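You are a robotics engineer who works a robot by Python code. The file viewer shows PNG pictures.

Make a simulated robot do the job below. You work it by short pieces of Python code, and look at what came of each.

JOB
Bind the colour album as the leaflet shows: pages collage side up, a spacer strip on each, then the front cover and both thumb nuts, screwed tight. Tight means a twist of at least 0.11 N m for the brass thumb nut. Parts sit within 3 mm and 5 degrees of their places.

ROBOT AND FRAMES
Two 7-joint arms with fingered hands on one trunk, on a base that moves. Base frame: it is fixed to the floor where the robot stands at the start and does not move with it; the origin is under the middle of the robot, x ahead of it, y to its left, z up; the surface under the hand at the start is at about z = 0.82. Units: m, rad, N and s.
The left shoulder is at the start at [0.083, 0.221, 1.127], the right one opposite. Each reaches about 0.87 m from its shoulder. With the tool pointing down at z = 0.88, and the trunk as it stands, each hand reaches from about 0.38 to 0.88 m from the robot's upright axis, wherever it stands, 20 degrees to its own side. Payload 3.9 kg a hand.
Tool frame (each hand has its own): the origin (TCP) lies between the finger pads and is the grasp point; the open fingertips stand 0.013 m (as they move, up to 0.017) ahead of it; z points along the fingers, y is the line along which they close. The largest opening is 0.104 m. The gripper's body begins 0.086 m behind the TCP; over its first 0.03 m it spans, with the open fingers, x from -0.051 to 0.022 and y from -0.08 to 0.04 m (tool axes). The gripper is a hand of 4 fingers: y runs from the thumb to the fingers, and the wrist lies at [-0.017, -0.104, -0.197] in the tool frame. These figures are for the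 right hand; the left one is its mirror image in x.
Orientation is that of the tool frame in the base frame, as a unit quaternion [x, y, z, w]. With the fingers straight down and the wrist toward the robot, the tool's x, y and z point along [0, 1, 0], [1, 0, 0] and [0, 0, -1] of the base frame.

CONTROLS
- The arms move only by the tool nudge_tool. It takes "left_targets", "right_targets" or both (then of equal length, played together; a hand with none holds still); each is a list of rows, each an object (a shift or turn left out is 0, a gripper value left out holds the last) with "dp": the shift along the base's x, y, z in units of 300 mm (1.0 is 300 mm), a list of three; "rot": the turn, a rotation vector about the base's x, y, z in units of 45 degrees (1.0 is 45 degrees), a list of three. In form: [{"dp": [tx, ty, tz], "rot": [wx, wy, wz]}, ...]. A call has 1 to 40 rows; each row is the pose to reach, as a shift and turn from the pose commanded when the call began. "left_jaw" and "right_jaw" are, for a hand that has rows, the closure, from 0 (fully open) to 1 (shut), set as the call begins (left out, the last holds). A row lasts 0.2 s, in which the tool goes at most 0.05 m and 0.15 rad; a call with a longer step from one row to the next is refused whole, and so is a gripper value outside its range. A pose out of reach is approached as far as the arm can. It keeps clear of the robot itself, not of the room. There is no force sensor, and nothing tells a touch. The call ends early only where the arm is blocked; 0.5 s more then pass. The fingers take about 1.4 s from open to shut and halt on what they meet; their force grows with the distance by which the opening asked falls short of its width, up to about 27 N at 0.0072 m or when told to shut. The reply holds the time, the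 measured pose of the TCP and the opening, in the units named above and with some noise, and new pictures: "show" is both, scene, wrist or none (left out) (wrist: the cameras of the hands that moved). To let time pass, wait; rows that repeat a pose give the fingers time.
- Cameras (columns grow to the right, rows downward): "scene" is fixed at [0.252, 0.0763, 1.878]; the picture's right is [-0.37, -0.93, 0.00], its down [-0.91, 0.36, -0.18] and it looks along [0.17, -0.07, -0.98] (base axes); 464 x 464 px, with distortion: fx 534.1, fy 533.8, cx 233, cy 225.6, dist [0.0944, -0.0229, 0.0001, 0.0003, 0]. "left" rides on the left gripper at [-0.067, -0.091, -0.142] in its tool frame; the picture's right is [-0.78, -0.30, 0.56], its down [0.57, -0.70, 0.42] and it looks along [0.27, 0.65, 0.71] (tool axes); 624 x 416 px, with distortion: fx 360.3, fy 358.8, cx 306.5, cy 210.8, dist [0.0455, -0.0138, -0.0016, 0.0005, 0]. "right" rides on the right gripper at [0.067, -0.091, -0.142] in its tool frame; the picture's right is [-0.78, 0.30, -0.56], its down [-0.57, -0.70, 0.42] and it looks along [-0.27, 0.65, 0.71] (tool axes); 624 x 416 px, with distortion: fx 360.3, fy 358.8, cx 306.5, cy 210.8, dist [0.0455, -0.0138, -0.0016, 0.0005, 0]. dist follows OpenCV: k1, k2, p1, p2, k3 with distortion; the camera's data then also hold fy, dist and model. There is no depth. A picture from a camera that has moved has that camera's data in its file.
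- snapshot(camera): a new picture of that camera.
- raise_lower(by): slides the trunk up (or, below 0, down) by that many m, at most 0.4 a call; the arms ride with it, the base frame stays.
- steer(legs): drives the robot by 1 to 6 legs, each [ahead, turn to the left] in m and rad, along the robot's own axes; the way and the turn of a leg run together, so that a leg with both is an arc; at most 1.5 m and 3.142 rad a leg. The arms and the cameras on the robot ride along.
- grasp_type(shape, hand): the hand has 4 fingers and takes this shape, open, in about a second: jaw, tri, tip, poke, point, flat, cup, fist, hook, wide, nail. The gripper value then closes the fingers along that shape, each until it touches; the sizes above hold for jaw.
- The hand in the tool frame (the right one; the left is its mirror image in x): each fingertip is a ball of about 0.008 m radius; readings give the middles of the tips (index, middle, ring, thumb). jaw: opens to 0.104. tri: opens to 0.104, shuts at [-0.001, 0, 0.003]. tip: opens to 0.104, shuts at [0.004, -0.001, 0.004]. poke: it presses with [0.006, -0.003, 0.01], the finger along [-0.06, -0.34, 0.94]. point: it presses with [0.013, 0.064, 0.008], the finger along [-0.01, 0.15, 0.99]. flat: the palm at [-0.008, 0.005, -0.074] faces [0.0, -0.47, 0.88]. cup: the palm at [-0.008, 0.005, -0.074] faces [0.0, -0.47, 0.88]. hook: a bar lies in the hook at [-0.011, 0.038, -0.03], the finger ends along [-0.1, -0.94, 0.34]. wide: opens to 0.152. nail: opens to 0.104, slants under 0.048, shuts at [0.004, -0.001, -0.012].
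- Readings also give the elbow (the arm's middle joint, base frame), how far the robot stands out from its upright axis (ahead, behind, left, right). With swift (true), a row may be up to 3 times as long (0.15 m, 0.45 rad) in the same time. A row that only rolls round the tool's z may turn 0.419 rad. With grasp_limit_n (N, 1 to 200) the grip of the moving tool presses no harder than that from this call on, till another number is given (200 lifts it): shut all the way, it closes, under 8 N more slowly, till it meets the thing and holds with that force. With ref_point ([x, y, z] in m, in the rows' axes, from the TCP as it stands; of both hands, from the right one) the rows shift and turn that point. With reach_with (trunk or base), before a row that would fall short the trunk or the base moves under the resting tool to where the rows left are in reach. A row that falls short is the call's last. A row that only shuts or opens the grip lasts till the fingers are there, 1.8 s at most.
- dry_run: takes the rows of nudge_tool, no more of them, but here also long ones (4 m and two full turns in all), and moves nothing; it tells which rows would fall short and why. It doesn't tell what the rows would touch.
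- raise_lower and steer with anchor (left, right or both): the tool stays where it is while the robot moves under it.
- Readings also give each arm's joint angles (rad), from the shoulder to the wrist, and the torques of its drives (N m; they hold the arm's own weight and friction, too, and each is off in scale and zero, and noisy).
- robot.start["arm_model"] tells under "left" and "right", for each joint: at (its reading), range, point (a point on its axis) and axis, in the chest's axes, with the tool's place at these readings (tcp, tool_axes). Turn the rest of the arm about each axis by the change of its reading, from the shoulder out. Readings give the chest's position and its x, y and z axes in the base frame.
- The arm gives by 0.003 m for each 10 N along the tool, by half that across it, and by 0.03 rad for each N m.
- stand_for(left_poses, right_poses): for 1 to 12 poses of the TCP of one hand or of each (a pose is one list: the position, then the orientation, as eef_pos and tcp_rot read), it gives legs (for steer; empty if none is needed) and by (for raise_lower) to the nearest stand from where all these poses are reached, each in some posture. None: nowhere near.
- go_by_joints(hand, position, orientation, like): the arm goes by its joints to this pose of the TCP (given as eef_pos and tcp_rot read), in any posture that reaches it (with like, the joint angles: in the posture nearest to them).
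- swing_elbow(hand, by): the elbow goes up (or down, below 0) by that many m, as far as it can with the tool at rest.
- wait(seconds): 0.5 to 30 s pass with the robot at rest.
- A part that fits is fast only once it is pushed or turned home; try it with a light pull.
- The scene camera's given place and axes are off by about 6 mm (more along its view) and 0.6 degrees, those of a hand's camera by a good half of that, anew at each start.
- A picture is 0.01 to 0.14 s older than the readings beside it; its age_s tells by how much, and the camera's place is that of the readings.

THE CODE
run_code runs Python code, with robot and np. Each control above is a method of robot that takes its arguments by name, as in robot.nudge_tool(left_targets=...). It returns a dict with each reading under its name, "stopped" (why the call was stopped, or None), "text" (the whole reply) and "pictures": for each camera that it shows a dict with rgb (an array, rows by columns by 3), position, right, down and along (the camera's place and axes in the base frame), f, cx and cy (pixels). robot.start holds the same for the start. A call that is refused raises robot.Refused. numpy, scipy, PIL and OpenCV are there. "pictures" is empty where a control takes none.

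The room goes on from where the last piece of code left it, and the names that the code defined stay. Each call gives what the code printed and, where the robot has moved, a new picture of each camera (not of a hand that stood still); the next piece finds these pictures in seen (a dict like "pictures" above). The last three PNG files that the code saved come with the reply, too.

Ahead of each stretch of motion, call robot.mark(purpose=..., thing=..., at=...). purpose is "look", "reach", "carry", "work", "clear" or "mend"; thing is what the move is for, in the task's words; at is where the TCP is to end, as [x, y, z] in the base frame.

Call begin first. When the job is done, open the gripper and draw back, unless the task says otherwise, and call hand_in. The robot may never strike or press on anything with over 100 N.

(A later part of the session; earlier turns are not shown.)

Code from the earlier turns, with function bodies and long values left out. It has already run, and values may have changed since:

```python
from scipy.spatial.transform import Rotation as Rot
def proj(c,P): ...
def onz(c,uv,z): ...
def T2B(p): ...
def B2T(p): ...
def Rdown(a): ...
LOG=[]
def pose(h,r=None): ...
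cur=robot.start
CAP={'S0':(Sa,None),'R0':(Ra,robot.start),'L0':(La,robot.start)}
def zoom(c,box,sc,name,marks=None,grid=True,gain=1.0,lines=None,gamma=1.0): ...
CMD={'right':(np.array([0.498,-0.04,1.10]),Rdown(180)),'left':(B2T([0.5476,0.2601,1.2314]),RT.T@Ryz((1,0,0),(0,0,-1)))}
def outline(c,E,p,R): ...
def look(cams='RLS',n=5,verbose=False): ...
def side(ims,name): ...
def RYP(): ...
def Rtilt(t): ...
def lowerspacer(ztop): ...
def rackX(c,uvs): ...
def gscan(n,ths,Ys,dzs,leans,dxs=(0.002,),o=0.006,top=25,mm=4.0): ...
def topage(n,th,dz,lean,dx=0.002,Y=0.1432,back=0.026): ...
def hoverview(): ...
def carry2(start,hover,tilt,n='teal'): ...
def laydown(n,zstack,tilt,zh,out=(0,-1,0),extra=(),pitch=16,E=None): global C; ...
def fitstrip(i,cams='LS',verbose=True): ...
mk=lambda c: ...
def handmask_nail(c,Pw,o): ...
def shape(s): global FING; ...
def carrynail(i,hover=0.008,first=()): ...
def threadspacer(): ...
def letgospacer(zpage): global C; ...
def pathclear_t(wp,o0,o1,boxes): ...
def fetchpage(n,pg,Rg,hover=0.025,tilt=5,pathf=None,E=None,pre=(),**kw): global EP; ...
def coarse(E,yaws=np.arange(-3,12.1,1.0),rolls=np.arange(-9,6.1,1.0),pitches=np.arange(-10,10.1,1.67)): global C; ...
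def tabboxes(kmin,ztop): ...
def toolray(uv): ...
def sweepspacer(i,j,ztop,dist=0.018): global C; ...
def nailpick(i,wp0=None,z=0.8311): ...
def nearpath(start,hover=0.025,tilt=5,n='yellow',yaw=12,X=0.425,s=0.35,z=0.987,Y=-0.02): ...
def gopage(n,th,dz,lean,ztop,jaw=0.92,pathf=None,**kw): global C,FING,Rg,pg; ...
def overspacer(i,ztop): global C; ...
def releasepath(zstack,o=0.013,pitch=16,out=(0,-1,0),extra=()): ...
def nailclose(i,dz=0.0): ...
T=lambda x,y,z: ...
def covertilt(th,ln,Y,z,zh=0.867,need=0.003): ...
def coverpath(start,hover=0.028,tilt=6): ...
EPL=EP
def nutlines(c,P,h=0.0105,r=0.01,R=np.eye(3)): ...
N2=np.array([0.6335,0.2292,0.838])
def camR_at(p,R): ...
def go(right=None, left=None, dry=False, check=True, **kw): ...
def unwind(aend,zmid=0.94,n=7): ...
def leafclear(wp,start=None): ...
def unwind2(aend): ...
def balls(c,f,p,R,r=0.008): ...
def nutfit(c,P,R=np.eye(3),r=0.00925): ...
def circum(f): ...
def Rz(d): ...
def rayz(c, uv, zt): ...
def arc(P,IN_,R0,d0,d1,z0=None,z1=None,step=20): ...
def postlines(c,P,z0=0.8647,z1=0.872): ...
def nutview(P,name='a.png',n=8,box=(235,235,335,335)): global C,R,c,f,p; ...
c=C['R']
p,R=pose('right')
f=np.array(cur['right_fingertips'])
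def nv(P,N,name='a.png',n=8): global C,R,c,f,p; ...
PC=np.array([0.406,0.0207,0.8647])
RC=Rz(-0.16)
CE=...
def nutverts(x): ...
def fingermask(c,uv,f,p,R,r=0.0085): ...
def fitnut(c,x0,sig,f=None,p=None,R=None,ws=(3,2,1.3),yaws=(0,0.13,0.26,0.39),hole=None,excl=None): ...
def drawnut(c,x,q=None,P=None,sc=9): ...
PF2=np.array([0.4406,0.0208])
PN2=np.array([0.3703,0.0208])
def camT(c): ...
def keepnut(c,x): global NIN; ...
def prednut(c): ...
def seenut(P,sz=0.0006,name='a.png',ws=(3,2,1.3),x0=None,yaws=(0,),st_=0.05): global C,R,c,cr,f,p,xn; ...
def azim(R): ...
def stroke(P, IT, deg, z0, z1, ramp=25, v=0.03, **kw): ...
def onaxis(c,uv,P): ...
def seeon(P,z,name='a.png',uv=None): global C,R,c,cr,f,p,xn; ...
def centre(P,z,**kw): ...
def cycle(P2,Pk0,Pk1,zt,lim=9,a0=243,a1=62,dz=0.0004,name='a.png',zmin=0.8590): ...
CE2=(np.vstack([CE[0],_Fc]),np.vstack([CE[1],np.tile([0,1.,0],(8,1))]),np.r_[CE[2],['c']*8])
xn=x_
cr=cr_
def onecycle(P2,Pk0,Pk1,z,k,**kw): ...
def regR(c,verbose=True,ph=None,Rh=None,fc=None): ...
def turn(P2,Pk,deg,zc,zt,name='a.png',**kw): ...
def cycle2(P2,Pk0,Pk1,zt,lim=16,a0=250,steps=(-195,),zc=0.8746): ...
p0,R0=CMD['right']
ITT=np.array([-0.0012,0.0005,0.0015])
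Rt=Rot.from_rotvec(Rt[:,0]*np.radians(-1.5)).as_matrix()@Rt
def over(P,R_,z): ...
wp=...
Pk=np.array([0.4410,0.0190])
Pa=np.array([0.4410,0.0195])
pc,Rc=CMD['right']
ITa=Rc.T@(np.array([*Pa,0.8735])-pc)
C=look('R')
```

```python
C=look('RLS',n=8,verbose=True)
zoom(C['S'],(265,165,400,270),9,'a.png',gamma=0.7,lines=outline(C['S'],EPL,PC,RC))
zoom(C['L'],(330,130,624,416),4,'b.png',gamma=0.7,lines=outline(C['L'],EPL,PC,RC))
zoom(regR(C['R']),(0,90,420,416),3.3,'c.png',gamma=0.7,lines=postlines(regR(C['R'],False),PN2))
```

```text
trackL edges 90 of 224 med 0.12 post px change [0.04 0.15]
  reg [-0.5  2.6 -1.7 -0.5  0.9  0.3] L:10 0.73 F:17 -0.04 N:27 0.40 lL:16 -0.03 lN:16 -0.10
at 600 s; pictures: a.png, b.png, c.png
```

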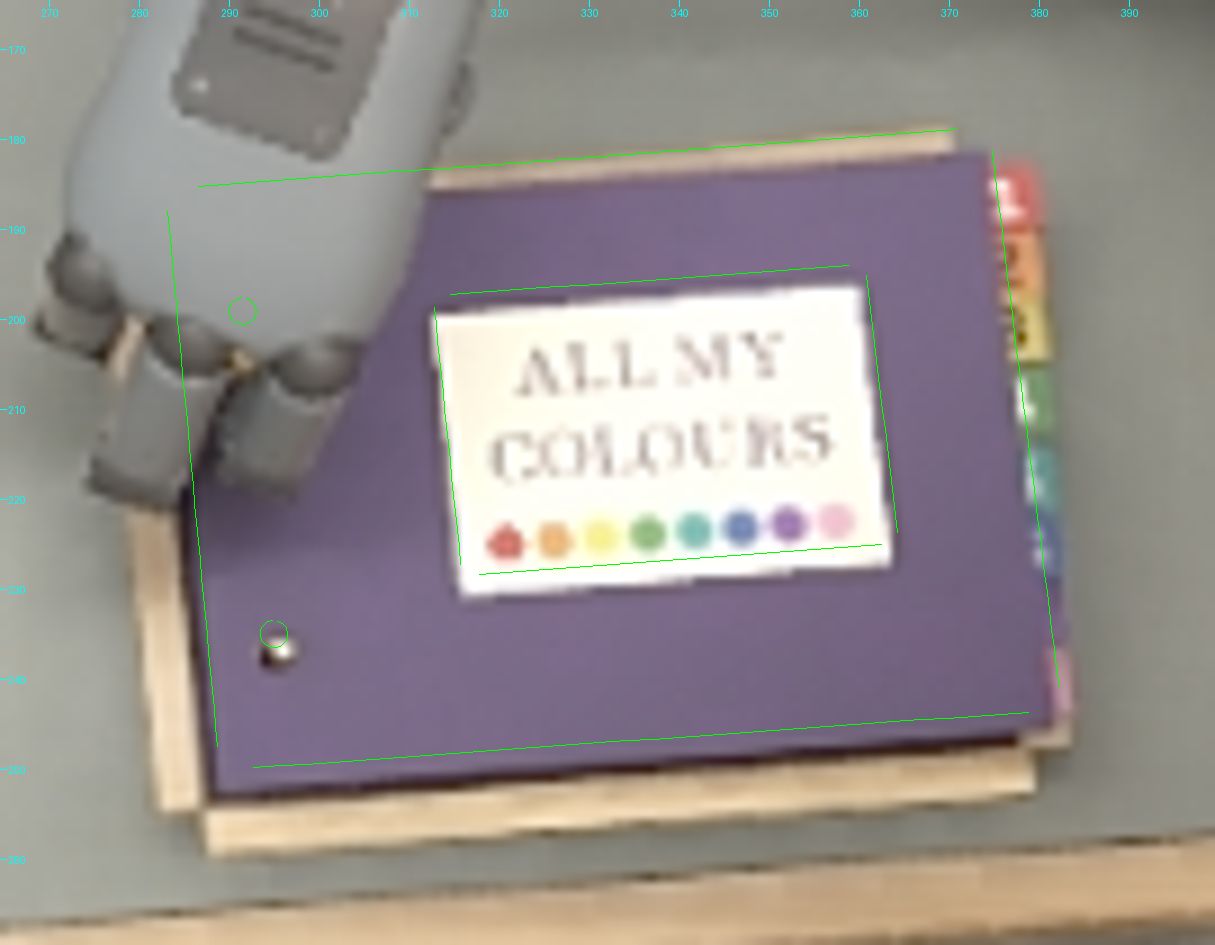

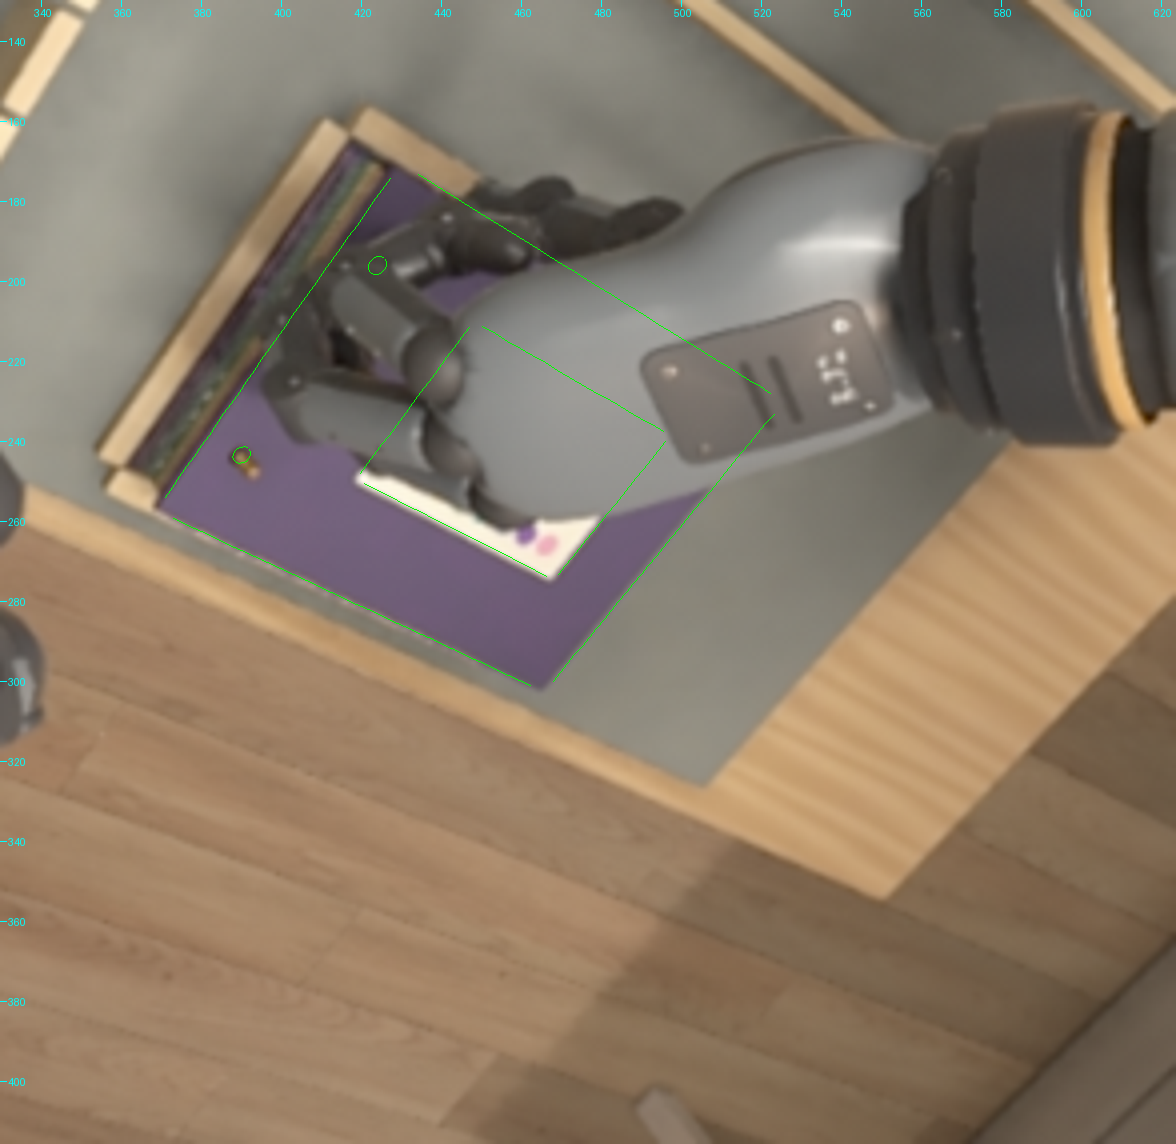

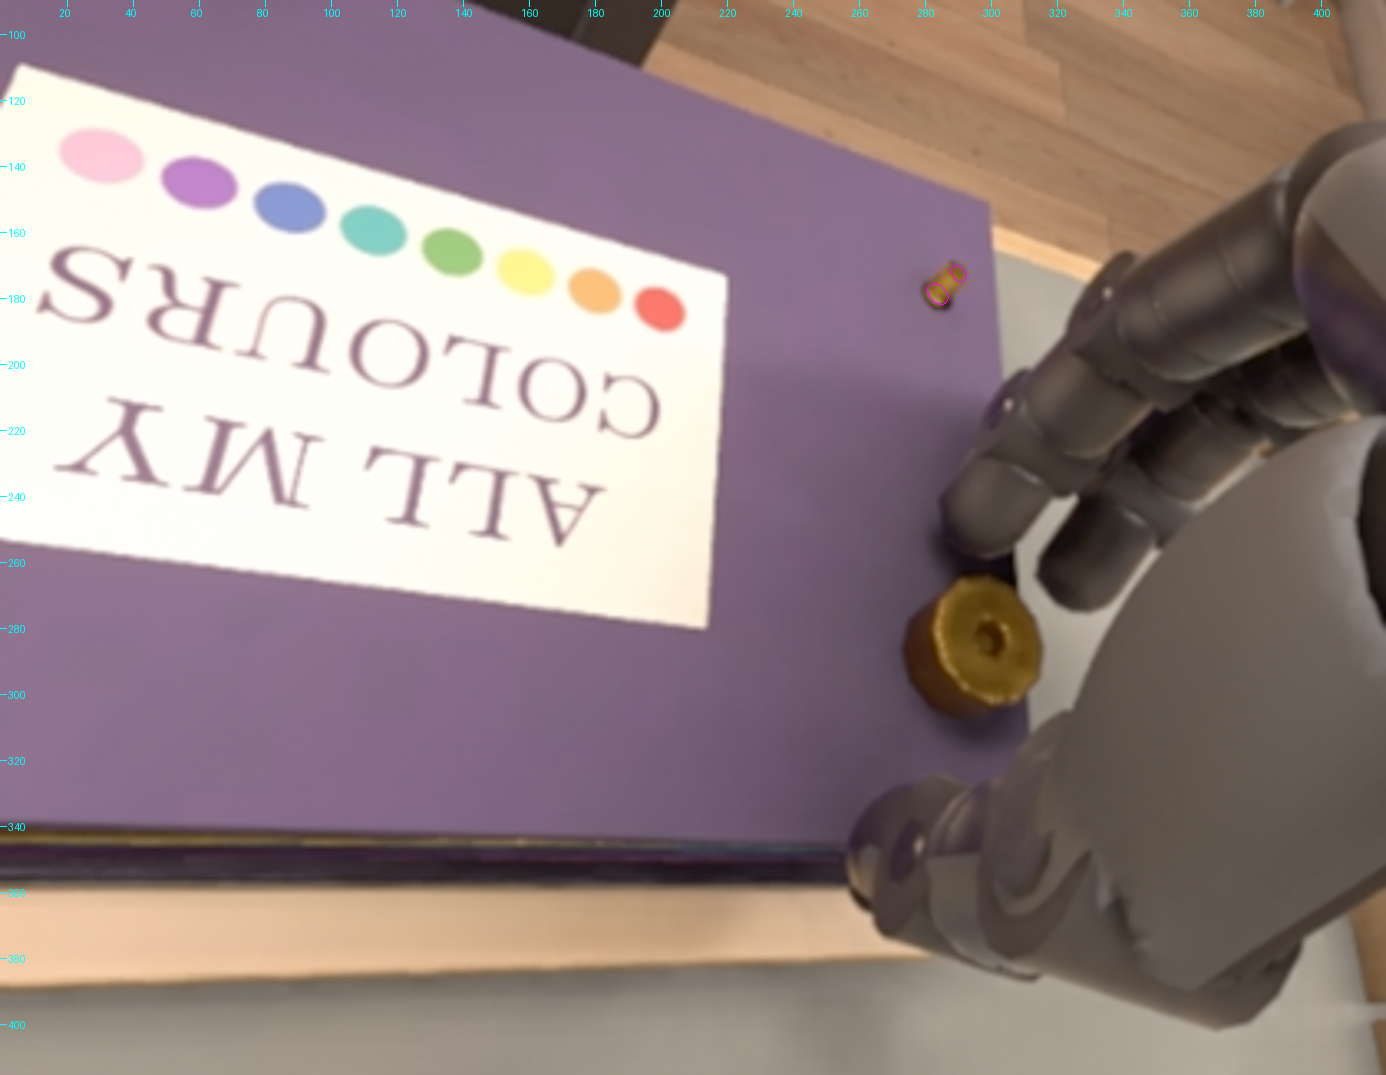

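```python
import cv2
ks=[k for k in CAP if k[0]=='S'][-3:];print([(k,CAP[k][1]['t']) for k in ks])
A=np.asarray(CAP[ks[-2]][0]['rgb'],np.float32).mean(2);B=np.asarray(CAP[ks[-1]][0]['rgb'],np.float32).mean(2)
cS=C['S']
def shift_at(u,v,w=12):
    t=A[v-w:v+w+1,u-w:u+w+1];s=B[v-w-5:v+w+6,u-w-5:u+w+6]
    t=cv2.resize(t,None,fx=8,fy=8,interpolation=cv2.INTER_CUBIC);s=cv2.resize(s,None,fx=8,fy=8,interpolation=cv2.INTER_CUBIC)
    m=cv2.matchTemplate(s,t,cv2.TM_CCOEFF_NORMED);j,i=np.unravel_index(m.argmax(),m.shape);return np.array([i,j])/8-5,m.max()
PP=[];DD=[]
for nm,u,v,z in(('rail far',153,115,.864),('nut2',179,118,.838),('rail near',160,258,.864),('rail2 near',231,252,.864),('jig',286,254,.835),('label',345,218,.865),('tabs',379,244,.85),('mat corner',137,274,.826),('leaflet',94,96,.82),('floor',100,380,0)):
    d,q=shift_at(u,v);P0=B2T(onz(cS,(u,v),z)[0]);P1=B2T(onz(cS,(u+d[0],v+d[1]),z)[0]);print(nm,d,round(q,3),np.round(P0[:2],3),np.round((P1-P0)[:2]*1e3,1))
    if nm not in('leaflet','floor'): PP.append(P0[:2]);DD.append((P1-P0)[:2])
PP=np.array(PP);DD=np.array(DD);rel=PP-PF2
M=np.vstack([np.c_[np.ones(len(PP)),np.zeros(len(PP)),-rel[:,1]],np.c_[np.zeros(len(PP)),np.ones(len(PP)),rel[:,0]]])
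SH=np.linalg.lstsq(M,np.r_[DD[:,0],DD[:,1]],rcond=None)[0];print('shift at far post mm',SH[:2]*1e3,'turn deg',np.degrees(SH[2]))
print('by hand camera',(B2T(C['R']['position'])-B2T(regR(C['R'],False)['position']))*1e3)
```

```text
[('S149', 436.3), ('S155', 446.2), ('S188', 600.4)]
rail far [0.    1.875] 0.974 [0.631 0.277] [-3.9  0.2]
nut2 [0.    1.625] 0.939 [0.631 0.228] [-3.4  0.2]
rail near [0.    1.875] 0.989 [0.347 0.278] [-3.5  0.2]
rail2 near [0.125 1.875] 0.989 [0.348 0.144] [-3.6  0. ]
jig [0.125 1.75 ] 0.981 [0.34  0.038] [-3.4  0.1]
label [0.    2.125] 0.98 [ 0.396 -0.077] [-4.1  0.5]
tabs [0.    1.875] 0.95 [ 0.344 -0.139] [-3.6  0.5]
mat corner [-0.125  0.125] 0.944 [0.324 0.329] [-0.2  0.3]
leaflet [0. 0.] 0.999 [0.698 0.4  ] [0. 0.]
floor [0. 0.] 0.994 [0.065 0.607] [0. 0.]
shift at far post mm [-3.4609  0.194 ] turn deg -0.12363044315887924
by hand camera [-3.0237  0.7522  0.2277]
at 600 s; pictures: none, as the robot has not moved
```

```python
DM=np.zeros(3)
def shiftmat(d):
    global PC,CE,CE2,PF2,PN2,DM,N2
    d=np.array([d[0],d[1],0.]);DM=DM+d;PC=PC+d;CE=(CE[0]+d,)+CE[1:];CE2=(CE2[0]+d,)+CE2[1:];PF2=PF2+d[:2];PN2=PN2+d[:2];N2=np.array(N2)+d
shiftmat((-0.0036,0.0002))
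Rt=Rdown(158); Rt=Rot.from_rotvec(Rt[:,0]*np.radians(-3.5)).as_matrix()@Rt
Pk=np.array([0.4366,0.0194])
ITT=np.array([-0.0018,0.0005,0.0015])
robot.mark(purpose='work',thing='first thumb nut: tighten',at=[float(x) for x in T2B(over(Pk,Rt,0.876))])
go(right=[(over(Pk,Rt,0.8775),Rt,0.01),(over(Pk,Rt,0.8752),Rt,0.003)],quiet=True)
it=seeon(PF2,0.8750,'b.png');print('hand z by camera',p[2]+(B2T(cr['position'])-B2T(c['position']))[2])
```

```text
reg [-0.5  1.1 -2.1 -1.4  0.3  3.2] L:8 0.31 F:17 -0.31 N:28 0.09 lL:16 -0.02 lF:14 0.05 lN:16 0.06
  a 157.8 tips [[9.3, 23.7, 4.0], [-10.8, 22.7, 4.5], [0.3, -24.0, 2.8]] open 0.0316 tq [12.27, 7.07, 5.25, 0.96, 1.49, 0.36, 0.0]
  nut top [0.4376 0.0207 0.8751] tilt [ 0. -0.] yaw 27.1 r,h [9.94 9.81] n 55 sd 0.35 px [302.8 290. ]
  nut top in tool mm [-3.1  1.4  2.6]  axis in command terms [0.4362 0.021  0.8727]
hand z by camera 0.8776323288148224
at 604 s; pictures: scene, right, b.png
```

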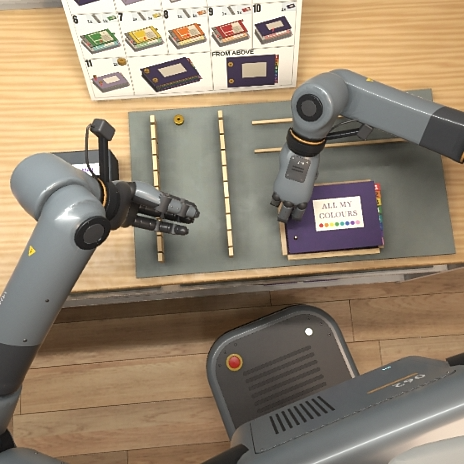

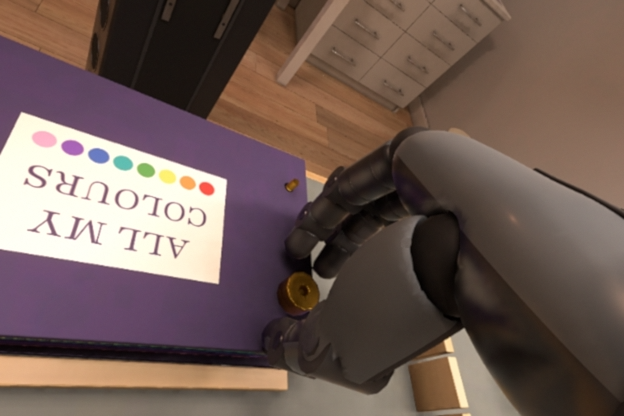

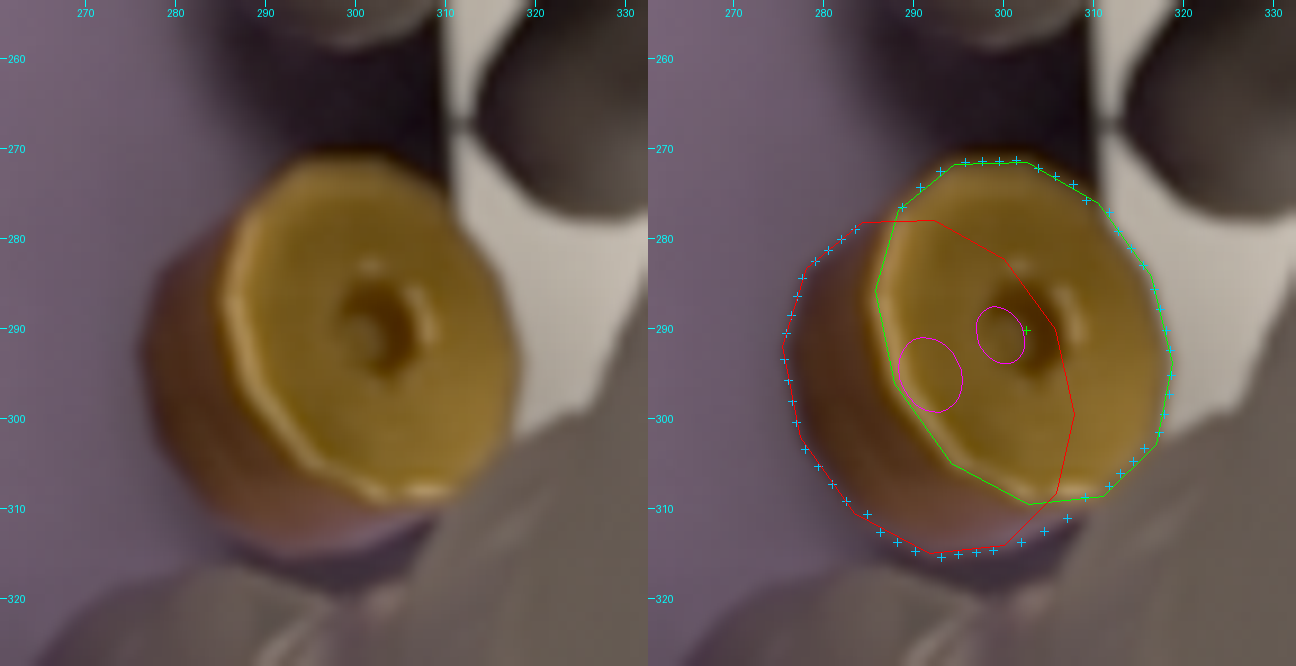

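```python
go(right=[(over(Pk,Rt,0.8720),Rt,0.001)],right_jaw=0.96,grasp_limit_n=10,hold=2)
def seetri(P2,name='a.png'):
    global C,c,p,R,f,cr
    C=look('R',n=8); c=C['R']; p,R=pose('right'); f=np.array(cur['right_fingertips']); cr=regR(c)
    ph=p+B2T(cr['position'])-B2T(c['position']);F=ph+f[[0,1,3]]@R.T
    print('  a',round(azim(R)%360,1),'hand',np.round(ph,4),'tips',np.round(f[[0,1,3]]*1e3,1).tolist(),'radius',np.round(np.linalg.norm(F[:,:2]-P2,axis=1)*1e3,1),'over cover',np.round((F[:,2]-0.8647)*1e3,1),'open',cur['right_opening'],'tq',cur['right_joint torques'])
    x=xn.copy();x[:3]=[*P2,0.875];u=proj(cr,T2B(x[None,:3]))[0]
    side([zoom(cr,(u[0]-42,u[1]-36,u[0]+30,u[1]+38),9,None,gamma=0.55),drawnut(cr,x,None,P2)],name)
seetri(PF2)
```

```text
right 7 rows t 608.4 at [0.4399 0.0201 0.875 ] err mm [3.4 2.6 3. ] mrad [-3. -8. -6.] open 0.0108 q [ 0.73  0.82 -1.02  1.39 -1.36  1.5   1.22] elbow [ 0.37 -0.29  1.14]
  reg [-0.2 -0.2 -1.2 -0.4  2.2  0.6] L:10 0.50 F:17 -0.22 N:28 -0.25 lL:16 -0.01 lF:13 0.06 lN:16 0.05
  a 157.6 hand [0.4403 0.0193 0.8758] tips [[8.1, 11.9, 3.3], [-10.9, 9.8, 3.2], [2.1, -9.1, 0.9]] radius [11.8 12.3 13. ] over cover [8.4 8.4 9.7] open 0.0108 tq [8.66, 4.31, 2.48, 2.19, 1.75, 1.14, 0.02]
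at 611 s; pictures: scene, right, a.png
```

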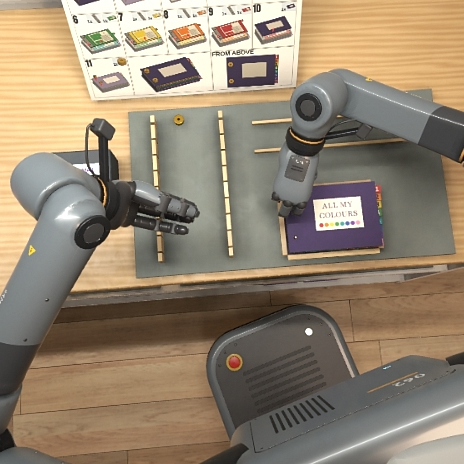

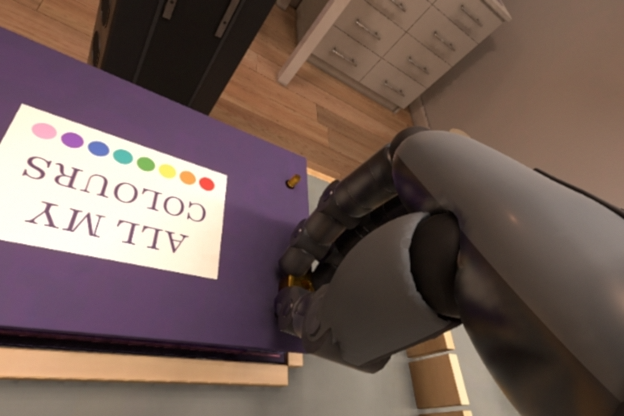

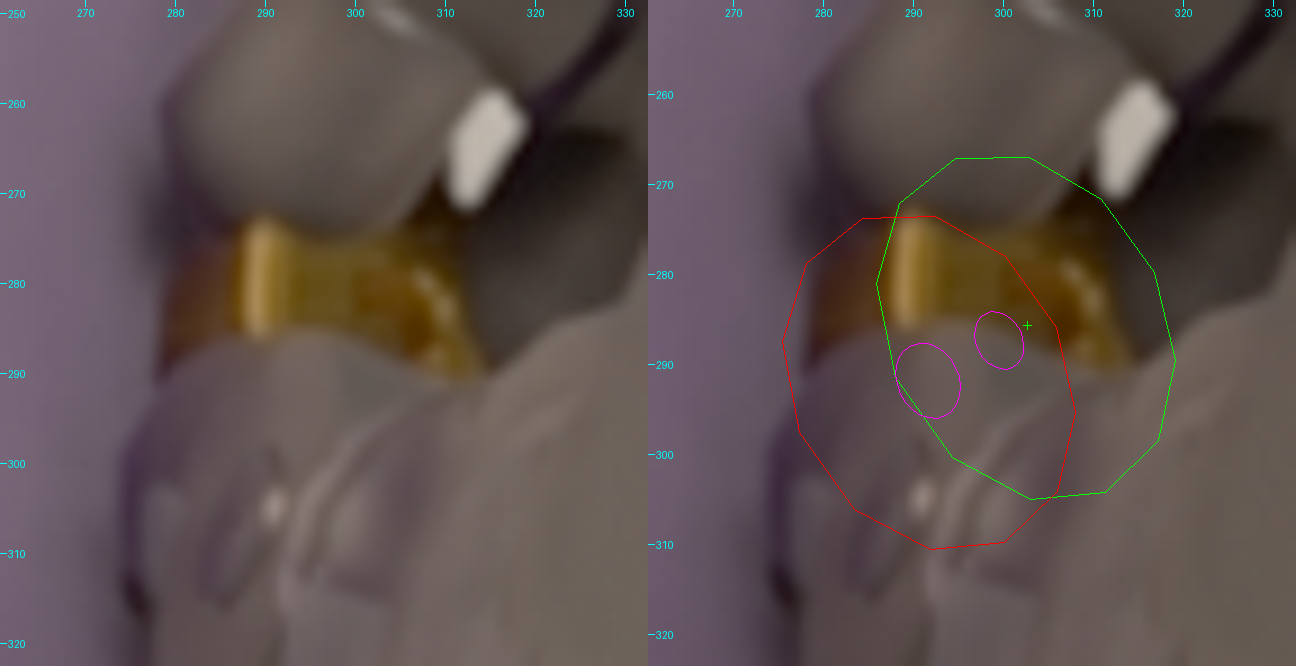

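```python
ITa=np.array([-0.0012,0.0030,0.0015]);Pa=np.array([0.4368,0.0203])
for k in range(2):
    go(right=stroke(Pa,ITa,-15,0.8705,0.8705,ramp=10,v=0.02))
    seetri(PF2,'ab'[k]+'.png')
```

```text
right 4 rows t 615.3 at [0.4397 0.0187 0.874 ] err mm [1.2 1.2 2.2] mrad [ 2.  0. -2.] open 0.0094 q [ 0.64  0.88 -0.97  1.46 -1.33  1.35  1.4 ] elbow [ 0.36 -0.32  1.13]
  reg [-0.   1.3 -1.9  4.7  0.2 -7. ] L:14 0.83 F:17 -0.42 N:18 0.58 lL:16 -0.14 lF:12 0.38 lN:13 -0.07
  a 142.9 hand [0.4416 0.0175 0.8746] tips [[8.1, 12.9, 4.2], [-11.5, 11.0, 3.4], [0.5, -7.0, 0.9]] radius [11.  12.7 12.7] over cover [6.5 7.2 8.6] open 0.0094 tq [9.01, 5.33, 2.95, 2.19, 1.74, 0.85, 0.01]
right 4 rows t 620.0 at [0.4394 0.0171 0.875 ] err mm [ 1.6 -0.   3.2] mrad [-0.  1.  1.] open 0.0085 q [ 0.56  0.95 -0.92  1.56 -1.33  1.18  1.59] elbow [ 0.34 -0.35  1.13]
  reg [ 0.   2.7 -2.2  4.4 -0.7 -5.1] L:16 1.38 F:9 -0.33 N:16 0.35 lL:16 -0.02 lF:13 0.08 lN:11 -0.05
  a 128.1 hand [0.4422 0.0151 0.8752] tips [[7.2, 14.1, 4.1], [-10.6, 9.2, 2.6], [1.0, -6.7, 1.5]] radius [ 9.3 11.1 14.5] over cover [7.3 8.5 8.6] open 0.0085 tq [8.35, 5.53, 3.36, 2.59, 1.45, 0.47, -0.02]
at 622 s; pictures: scene, right, a.png, b.png
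```

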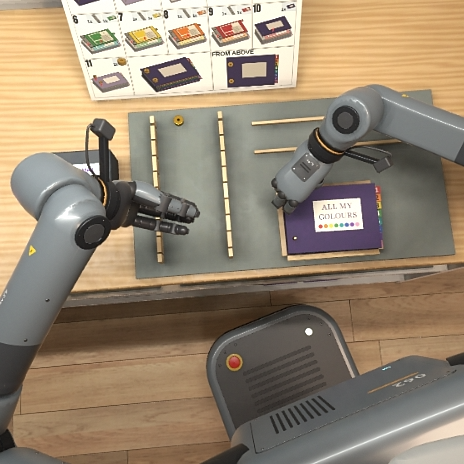

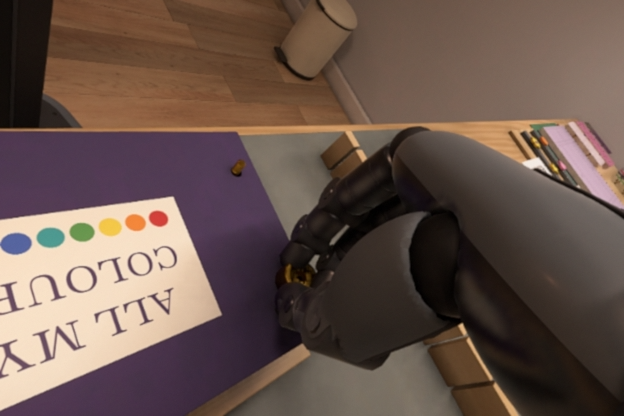

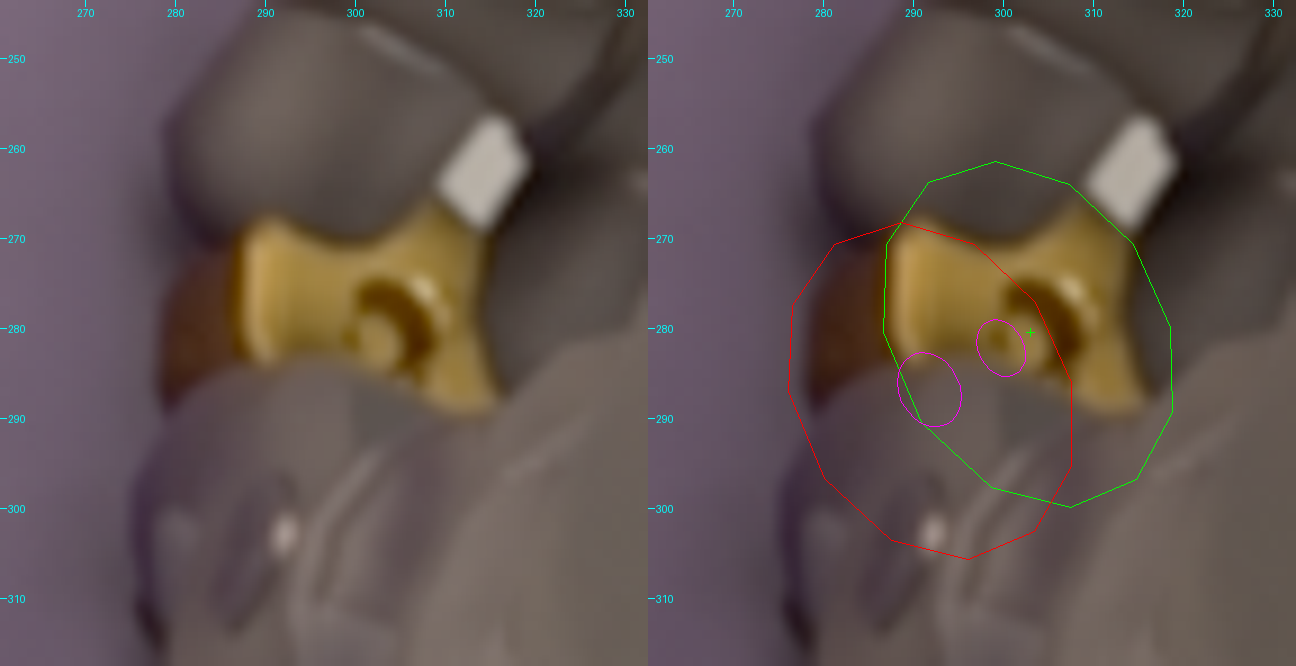

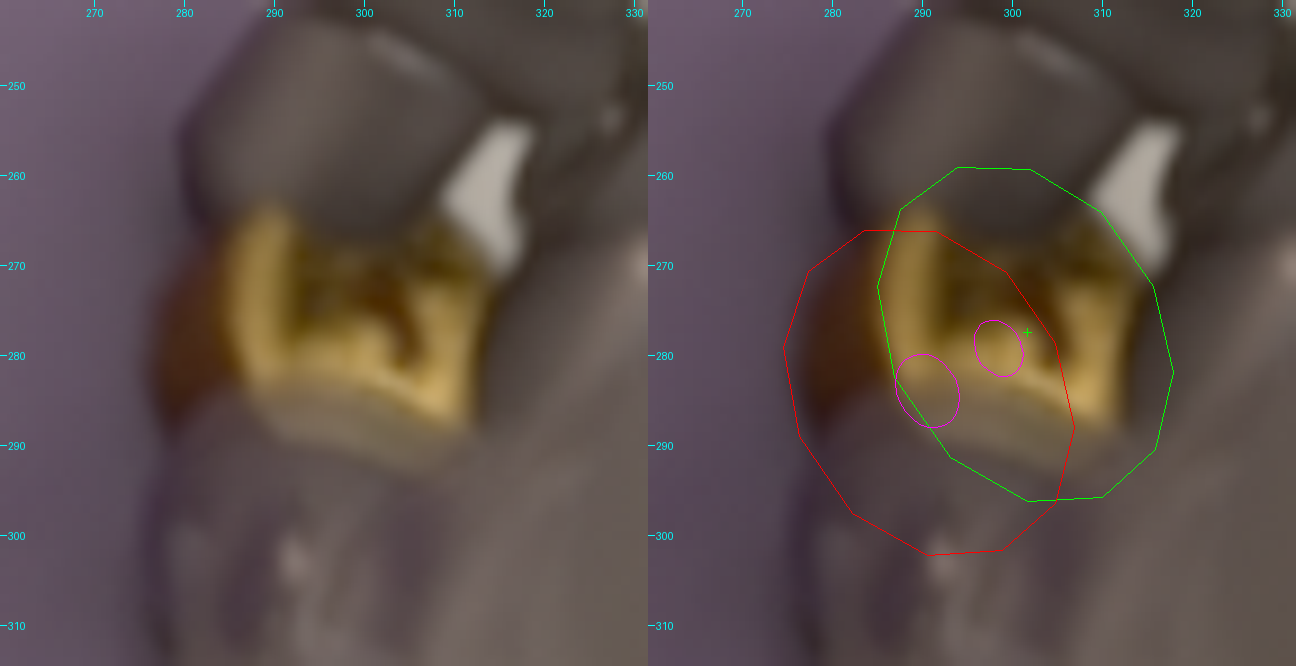

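```python
go(right=[(CMD['right'][0]+[0.001,0,0.0085],None,0.002)],right_jaw=0.70,hold=1)
Sref=CAP['S188'][0]
def matshift():
    global A,B,cS,C
    C=look('S',n=8);cS=C['S'];A=np.asarray(CAP['S155'][0]['rgb'],np.float32).mean(2);B=np.asarray(cS['rgb'],np.float32).mean(2);PP=[];DD=[]
    for nm,u,v,z in(('rail far',153,118,.864),('rail near',160,256,.864),('rail2 near',231,250,.864),('jig',286,254,.835),('label',345,222,.865),('tabs',379,244,.85)):
        t=A[v-10:v+11,u-10:u+11];s=B[v-18:v+19,u-18:u+19]
        t=cv2.resize(t,None,fx=8,fy=8,interpolation=cv2.INTER_CUBIC);s=cv2.resize(s,None,fx=8,fy=8,interpolation=cv2.INTER_CUBIC)
        m=cv2.matchTemplate(s,t,cv2.TM_CCOEFF_NORMED);j,i=np.unravel_index(m.argmax(),m.shape);d=np.array([i,j])/8-8
        P0=B2T(onz(cS,(u,v),z)[0]);P1=B2T(onz(cS,(u+d[0],v+d[1]),z)[0]);print('  ',nm,round(float(m.max()),2),np.round((P1-P0)[:2]*1e3,1),end='')
        if m.max()>0.9: PP.append(P0[:2]);DD.append((P1-P0)[:2])
    PP=np.array(PP);DD=np.array(DD);rel=PP-[0.4406,0.0208]
    M=np.vstack([np.c_[np.ones(len(PP)),np.zeros(len(PP)),-rel[:,1]],np.c_[np.zeros(len(PP)),np.ones(len(PP)),rel[:,0]]])
    SH=np.linalg.lstsq(M,np.r_[DD[:,0],DD[:,1]],rcond=None)[0];print('\nshift at far post mm',SH[:2]*1e3,'turn deg',np.degrees(SH[2]));return SH
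SH=matshift()
it=seeon(PF2,0.8750,'a.png')
zoom(cS,(265,165,400,270),8,'b.png',gamma=0.7)
```

```text
right 7 rows t 628.0 at [0.4378 0.0188 0.8805] err mm [-1.   1.7  0.2] mrad [ 2. -0.  1.] open 0.0308 q [ 0.56  0.96 -0.92  1.58 -1.33  1.18  1.6 ] elbow [ 0.34 -0.34  1.13]
   rail far 0.98 [-5.8  1.3]   rail near 0.98 [-6.1  1. ]   rail2 near 0.98 [-5.9  1.2]   jig 0.97 [-5.5  1.3]   label 0.98 [-7.   2.9]   tabs 0.93 [-6.1  1.7]
shift at far post mm [-6.1505  1.5259] turn deg -0.05725171919829802
  reg [-0.1  3.4 -4.4 -2.7 -1.3  1. ] L:16 0.05 F:8 -0.24 N:19 -0.01 lL:16 -0.02 lF:13 0.07 lN:11 0.09
  a 128.1 tips [[8.3, 23.5, 4.5], [-11.2, 24.1, 4.2], [-0.4, -24.0, 2.9]] open 0.0308 tq [11.48, 9.54, 6.03, 1.48, 1.88, 0.15, -0.06]
  nut top [0.4379 0.0218 0.8735] tilt [-0. -0.] yaw 6.6 r,h [9.92 9.81] n 49 sd 0.43 px [294.7 282.6]
  nut top in tool mm [-1.2  7.1  8.8]  axis in command terms [0.435  0.0239 0.872 ]
at 628 s; pictures: scene, right, a.png, b.png
```

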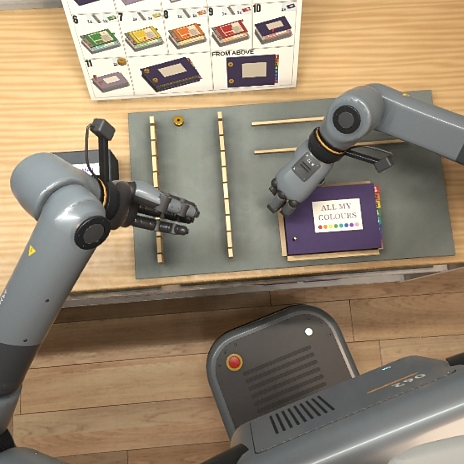

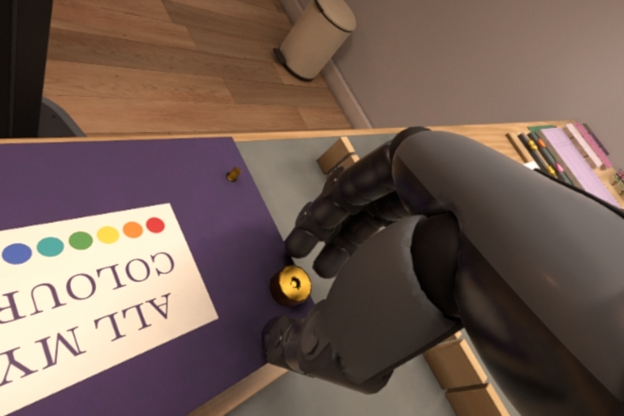

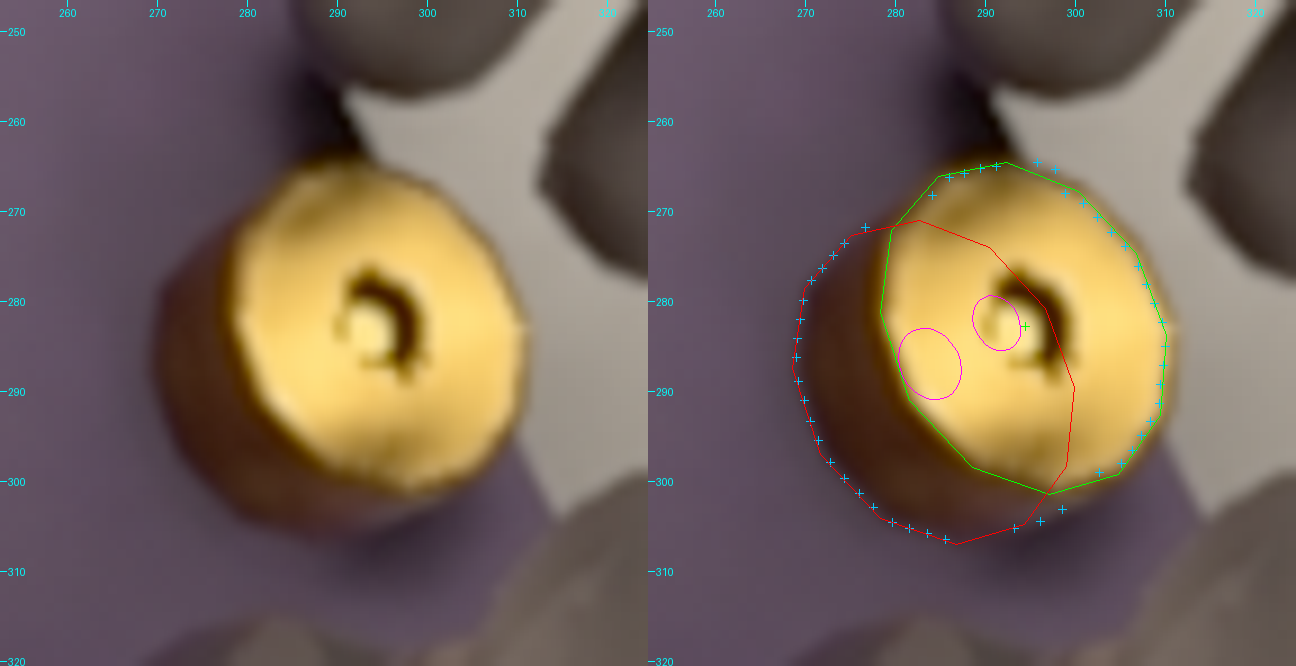

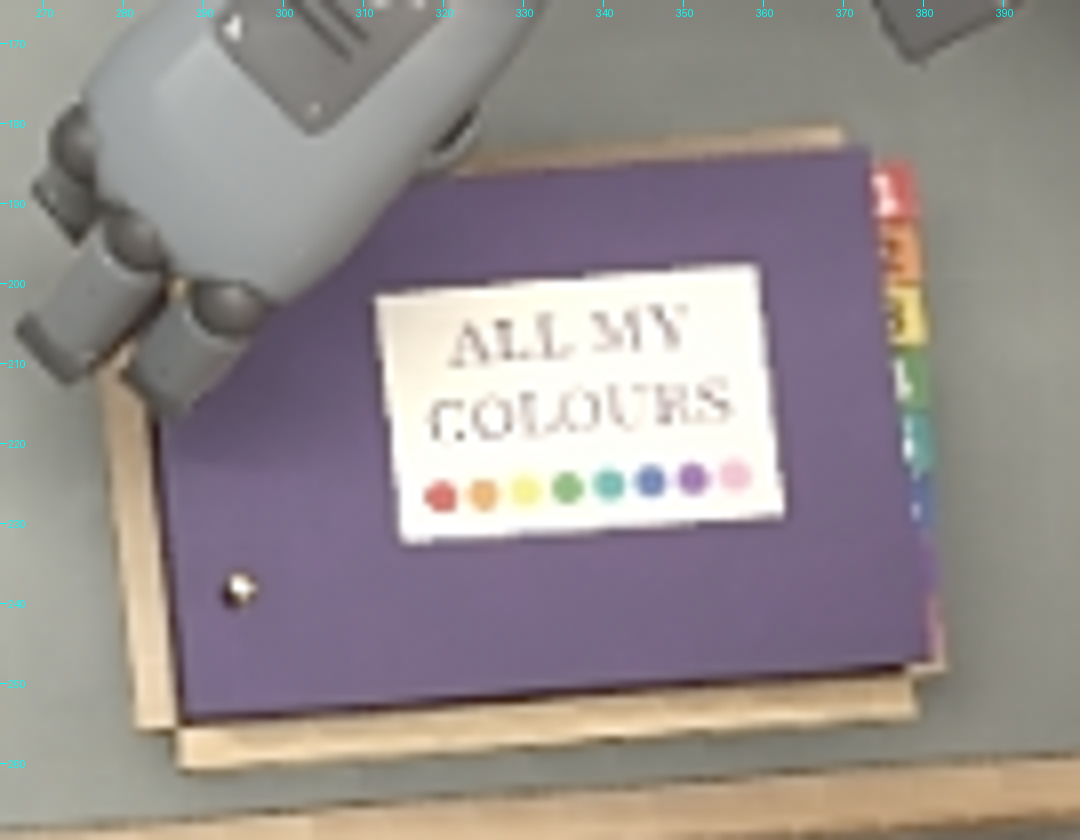

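```python
shiftmat(SH[:2]-DM[:2]);print(DM)
TL=np.array([L['left_joint torques'] for L in LOG if L['t']>300]);print('left mean',TL.mean(0).round(2),'sd',TL.std(0).round(3),'sd of diffs/1.41',(np.diff(TL,axis=0).std(0)/1.414).round(3))
for L in LOG:
    if L['t']>452:
        p_,R_=pose('right',L);print(L['t'],L['right_shape'],'a %.0f'%(azim(R_)%360),'z %.4f'%p_[2],L['right_opening'],L['right_joint torques'][3:],L['right_joint angles'][4:])
```

```text
[-0.0062  0.0015  0.    ]
left mean [14.19  7.41 11.93  2.94 -0.38  0.39 -0.12] sd [0.226 0.223 0.147 0.114 0.043 0.027 0.021] sd of diffs/1.41 [0.226 0.219 0.151 0.117 0.044 0.025 0.022]
452.5 nail a 146 z 0.8758 0.0322 [0.48, 1.69, 0.34, -0.03] [-1.14, 1.222, 1.346]
453.6 nail a 146 z 0.8623 0.0263 [0.62, 1.66, 0.29, -0.02] [-1.145, 1.21, 1.319]
455.1 nail a 153 z 0.8601 0.0263 [0.55, 1.62, 0.38, -0.02] [-1.143, 1.283, 1.22]
456.9 nail a 153 z 0.8601 0.0119 [0.45, 1.67, 0.47, 0.0] [-1.143, 1.283, 1.222]
458.2 nail a 153 z 0.8706 0.0117 [0.11, 1.71, 0.39, -0.03] [-1.148, 1.271, 1.258]
459.4 nail a 153 z 0.8641 0.0117 [0.09, 1.33, 0.28, -0.1] [-1.152, 1.265, 1.246]
460.3 nail a 153 z 0.8632 0.0125 [0.34, 0.65, -0.08, -0.07] [-1.152, 1.264, 1.244]
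463.8 nail a 63 z 0.8627 0.0121 [3.43, 1.23, -0.97, 0.03] [-2.208, 0.834, 2.995]
470.3 nail a 235 z 0.8644 0.0329 [-0.26, 1.17, 0.86, -0.04] [-1.58, 1.798, 0.293]
472.4 nail a 235 z 0.8636 0.0137 [0.16, 1.89, -0.07, -0.22] [-1.58, 1.798, 0.298]
477.6 nail a 65 z 0.8637 0.0129 [1.6, 0.28, -0.65, -0.07] [-2.143, 0.775, 2.997]
478.6 nail a 65 z 0.8668 0.0116 [3.91, 1.67, -1.16, 0.08] [-2.164, 0.834, 2.951]
479.4 nail a 65 z 0.8683 0.0115 [3.66, 1.53, -1.53, -0.01] [-2.176, 0.876, 2.909]
480.5 nail a 65 z 0.8644 0.012 [3.04, 0.84, -0.93, -0.08] [-2.208, 0.927, 2.84]
487.1 nail a 243 z 0.8630 0.0314 [-0.4, 1.12, 0.85, 0.02] [-1.6, 1.782, 0.213]
488.6 nail a 243 z 0.8627 0.0131 [-0.15, 1.35, 0.51, -0.06] [-1.599, 1.782, 0.215]
494.3 nail a 62 z 0.8627 0.0127 [3.19, 1.32, -0.87, 0.01] [-2.227, 0.855, 2.998]
501.0 nail a 250 z 0.8621 0.0316 [-0.21, 0.95, 0.89, -0.05] [-1.632, 1.772, 0.141]
502.5 nail a 250 z 0.8618 0.0137 [-0.56, 1.22, 0.6, -0.02] [-1.632, 1.772, 0.141]
508.6 nail a 55 z 0.8628 0.0121 [3.84, 1.0, -0.75, 0.01] [-2.417, 0.99, 3.004]
515.6 nail a 252 z 0.8625 0.0315 [0.05, 1.06, 0.85, 0.01] [-1.688, 1.805, 0.119]
517.3 nail a 252 z 0.8624 0.0131 [-0.21, 0.83, 0.8, -0.03] [-1.688, 1.805, 0.122]
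523.5 nail a 57 z 0.8619 0.0121 [3.52, 0.98, -0.42, -0.07] [-2.358, 0.953, 3.004]
524.5 nail a 45 z 0.8625 0.0123 [4.55, 1.46, -0.13, 0.01] [-2.648, 1.11, 3.002]
531.8 nail a 253 z 0.8615 0.0319 [-0.78, 1.07, 0.96, 0.01] [-1.644, 1.768, 0.112]
533.5 nail a 253 z 0.8617 0.0134 [0.1, 1.15, 0.76, -0.01] [-1.644, 1.768, 0.113]
539.7 nail a 58 z 0.8628 0.013 [3.38, 0.7, -0.68, -0.03] [-2.335, 0.941, 3.005]
544.0 nail a 153 z 0.8614 0.0331 [2.42, 1.72, 0.47, -0.03] [-1.623, 1.606, 1.293]
546.3 nail a 153 z 0.8612 0.0123 [2.17, 1.44, 0.13, -0.1] [-1.623, 1.602, 1.297]
547.3 nail a 139 z 0.8622 0.0122 [2.51, 1.35, -0.39, -0.09] [-1.635, 1.497, 1.473]
548.8 nail a 102 z 0.8603 0.0121 [3.32, 1.53, -0.26, 0.05] [-1.759, 1.134, 2.025]
550.8 nail a 58 z 0.8610 0.0123 [2.69, 0.62, 0.22, -0.08] [-2.37, 0.997, 2.906]
557.6 nail a 250 z 0.8613 0.0326 [-0.18, 0.99, 0.92, 0.01] [-1.644, 1.78, 0.138]
559.5 nail a 250 z 0.8603 0.0129 [0.23, 1.63, 0.73, -0.11] [-1.648, 1.782, 0.136]
563.0 nail a 145 z 0.8599 0.012 [0.96, 1.63, 0.35, -0.03] [-1.196, 1.22, 1.347]
566.1 nail a 60 z 0.8605 0.0115 [3.49, 1.33, -0.66, 0.04] [-2.283, 0.887, 3.002]
572.9 nail a 250 z 0.8606 0.0328 [-0.28, 0.99, 0.98, -0.11] [-1.662, 1.789, 0.136]
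574.4 nail a 250 z 0.8601 0.014 [-0.18, 1.5, 0.72, -0.06] [-1.662, 1.791, 0.138]
577.8 nail a 145 z 0.8597 0.0131 [1.03, 1.4, 0.15, -0.05] [-1.22, 1.223, 1.353]
580.7 nail a 65 z 0.8599 0.0067 [2.99, 1.47, 0.14, 0.01] [-2.14, 0.757, 3.0]
586.3 nail a 195 z 0.9010 0.0332 [1.06, 1.74, 0.72, 0.02] [-1.47, 1.806, 0.81]
587.2 tri a 195 z 0.9013 0.093 [0.94, 1.65, 0.73, -0.04] [-1.47, 1.805, 0.812]
591.0 tri a 195 z 0.8782 0.033 [1.25, 1.57, 0.69, 0.0] [-1.492, 1.773, 0.778]
591.9 tri a 195 z 0.8758 0.033 [0.79, 1.48, 0.62, -0.04] [-1.494, 1.77, 0.77]
594.8 tri a 195 z 0.8766 0.0039 [1.73, 2.23, -0.47, -0.23] [-1.497, 1.773, 0.771]
596.4 tri a 175 z 0.8790 0.0 [1.47, 1.44, -1.57, -0.23] [-1.419, 1.649, 1.016]
597.9 tri a 155 z 0.8786 0.0 [1.93, 1.81, 1.21, 0.11] [-1.37, 1.463, 1.267]
600.4 tri a 155 z 0.8772 0.0336 [1.07, 1.81, 0.43, -0.08] [-1.368, 1.466, 1.269]
601.5 tri a 158 z 0.8770 0.0316 [0.96, 1.49, 0.36, 0.0] [-1.353, 1.504, 1.223]
608.4 tri a 158 z 0.8750 0.0108 [2.19, 1.75, 1.14, 0.02] [-1.356, 1.501, 1.22]
615.3 tri a 143 z 0.8740 0.0094 [2.19, 1.74, 0.85, 0.01] [-1.332, 1.351, 1.395]
620.0 tri a 128 z 0.8750 0.0085 [2.59, 1.45, 0.47, -0.02] [-1.333, 1.182, 1.588]
628.0 tri a 128 z 0.8805 0.0308 [1.48, 1.88, 0.15, -0.06] [-1.33, 1.185, 1.602]
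at 628 s; pictures: none, as the robot has not moved
```

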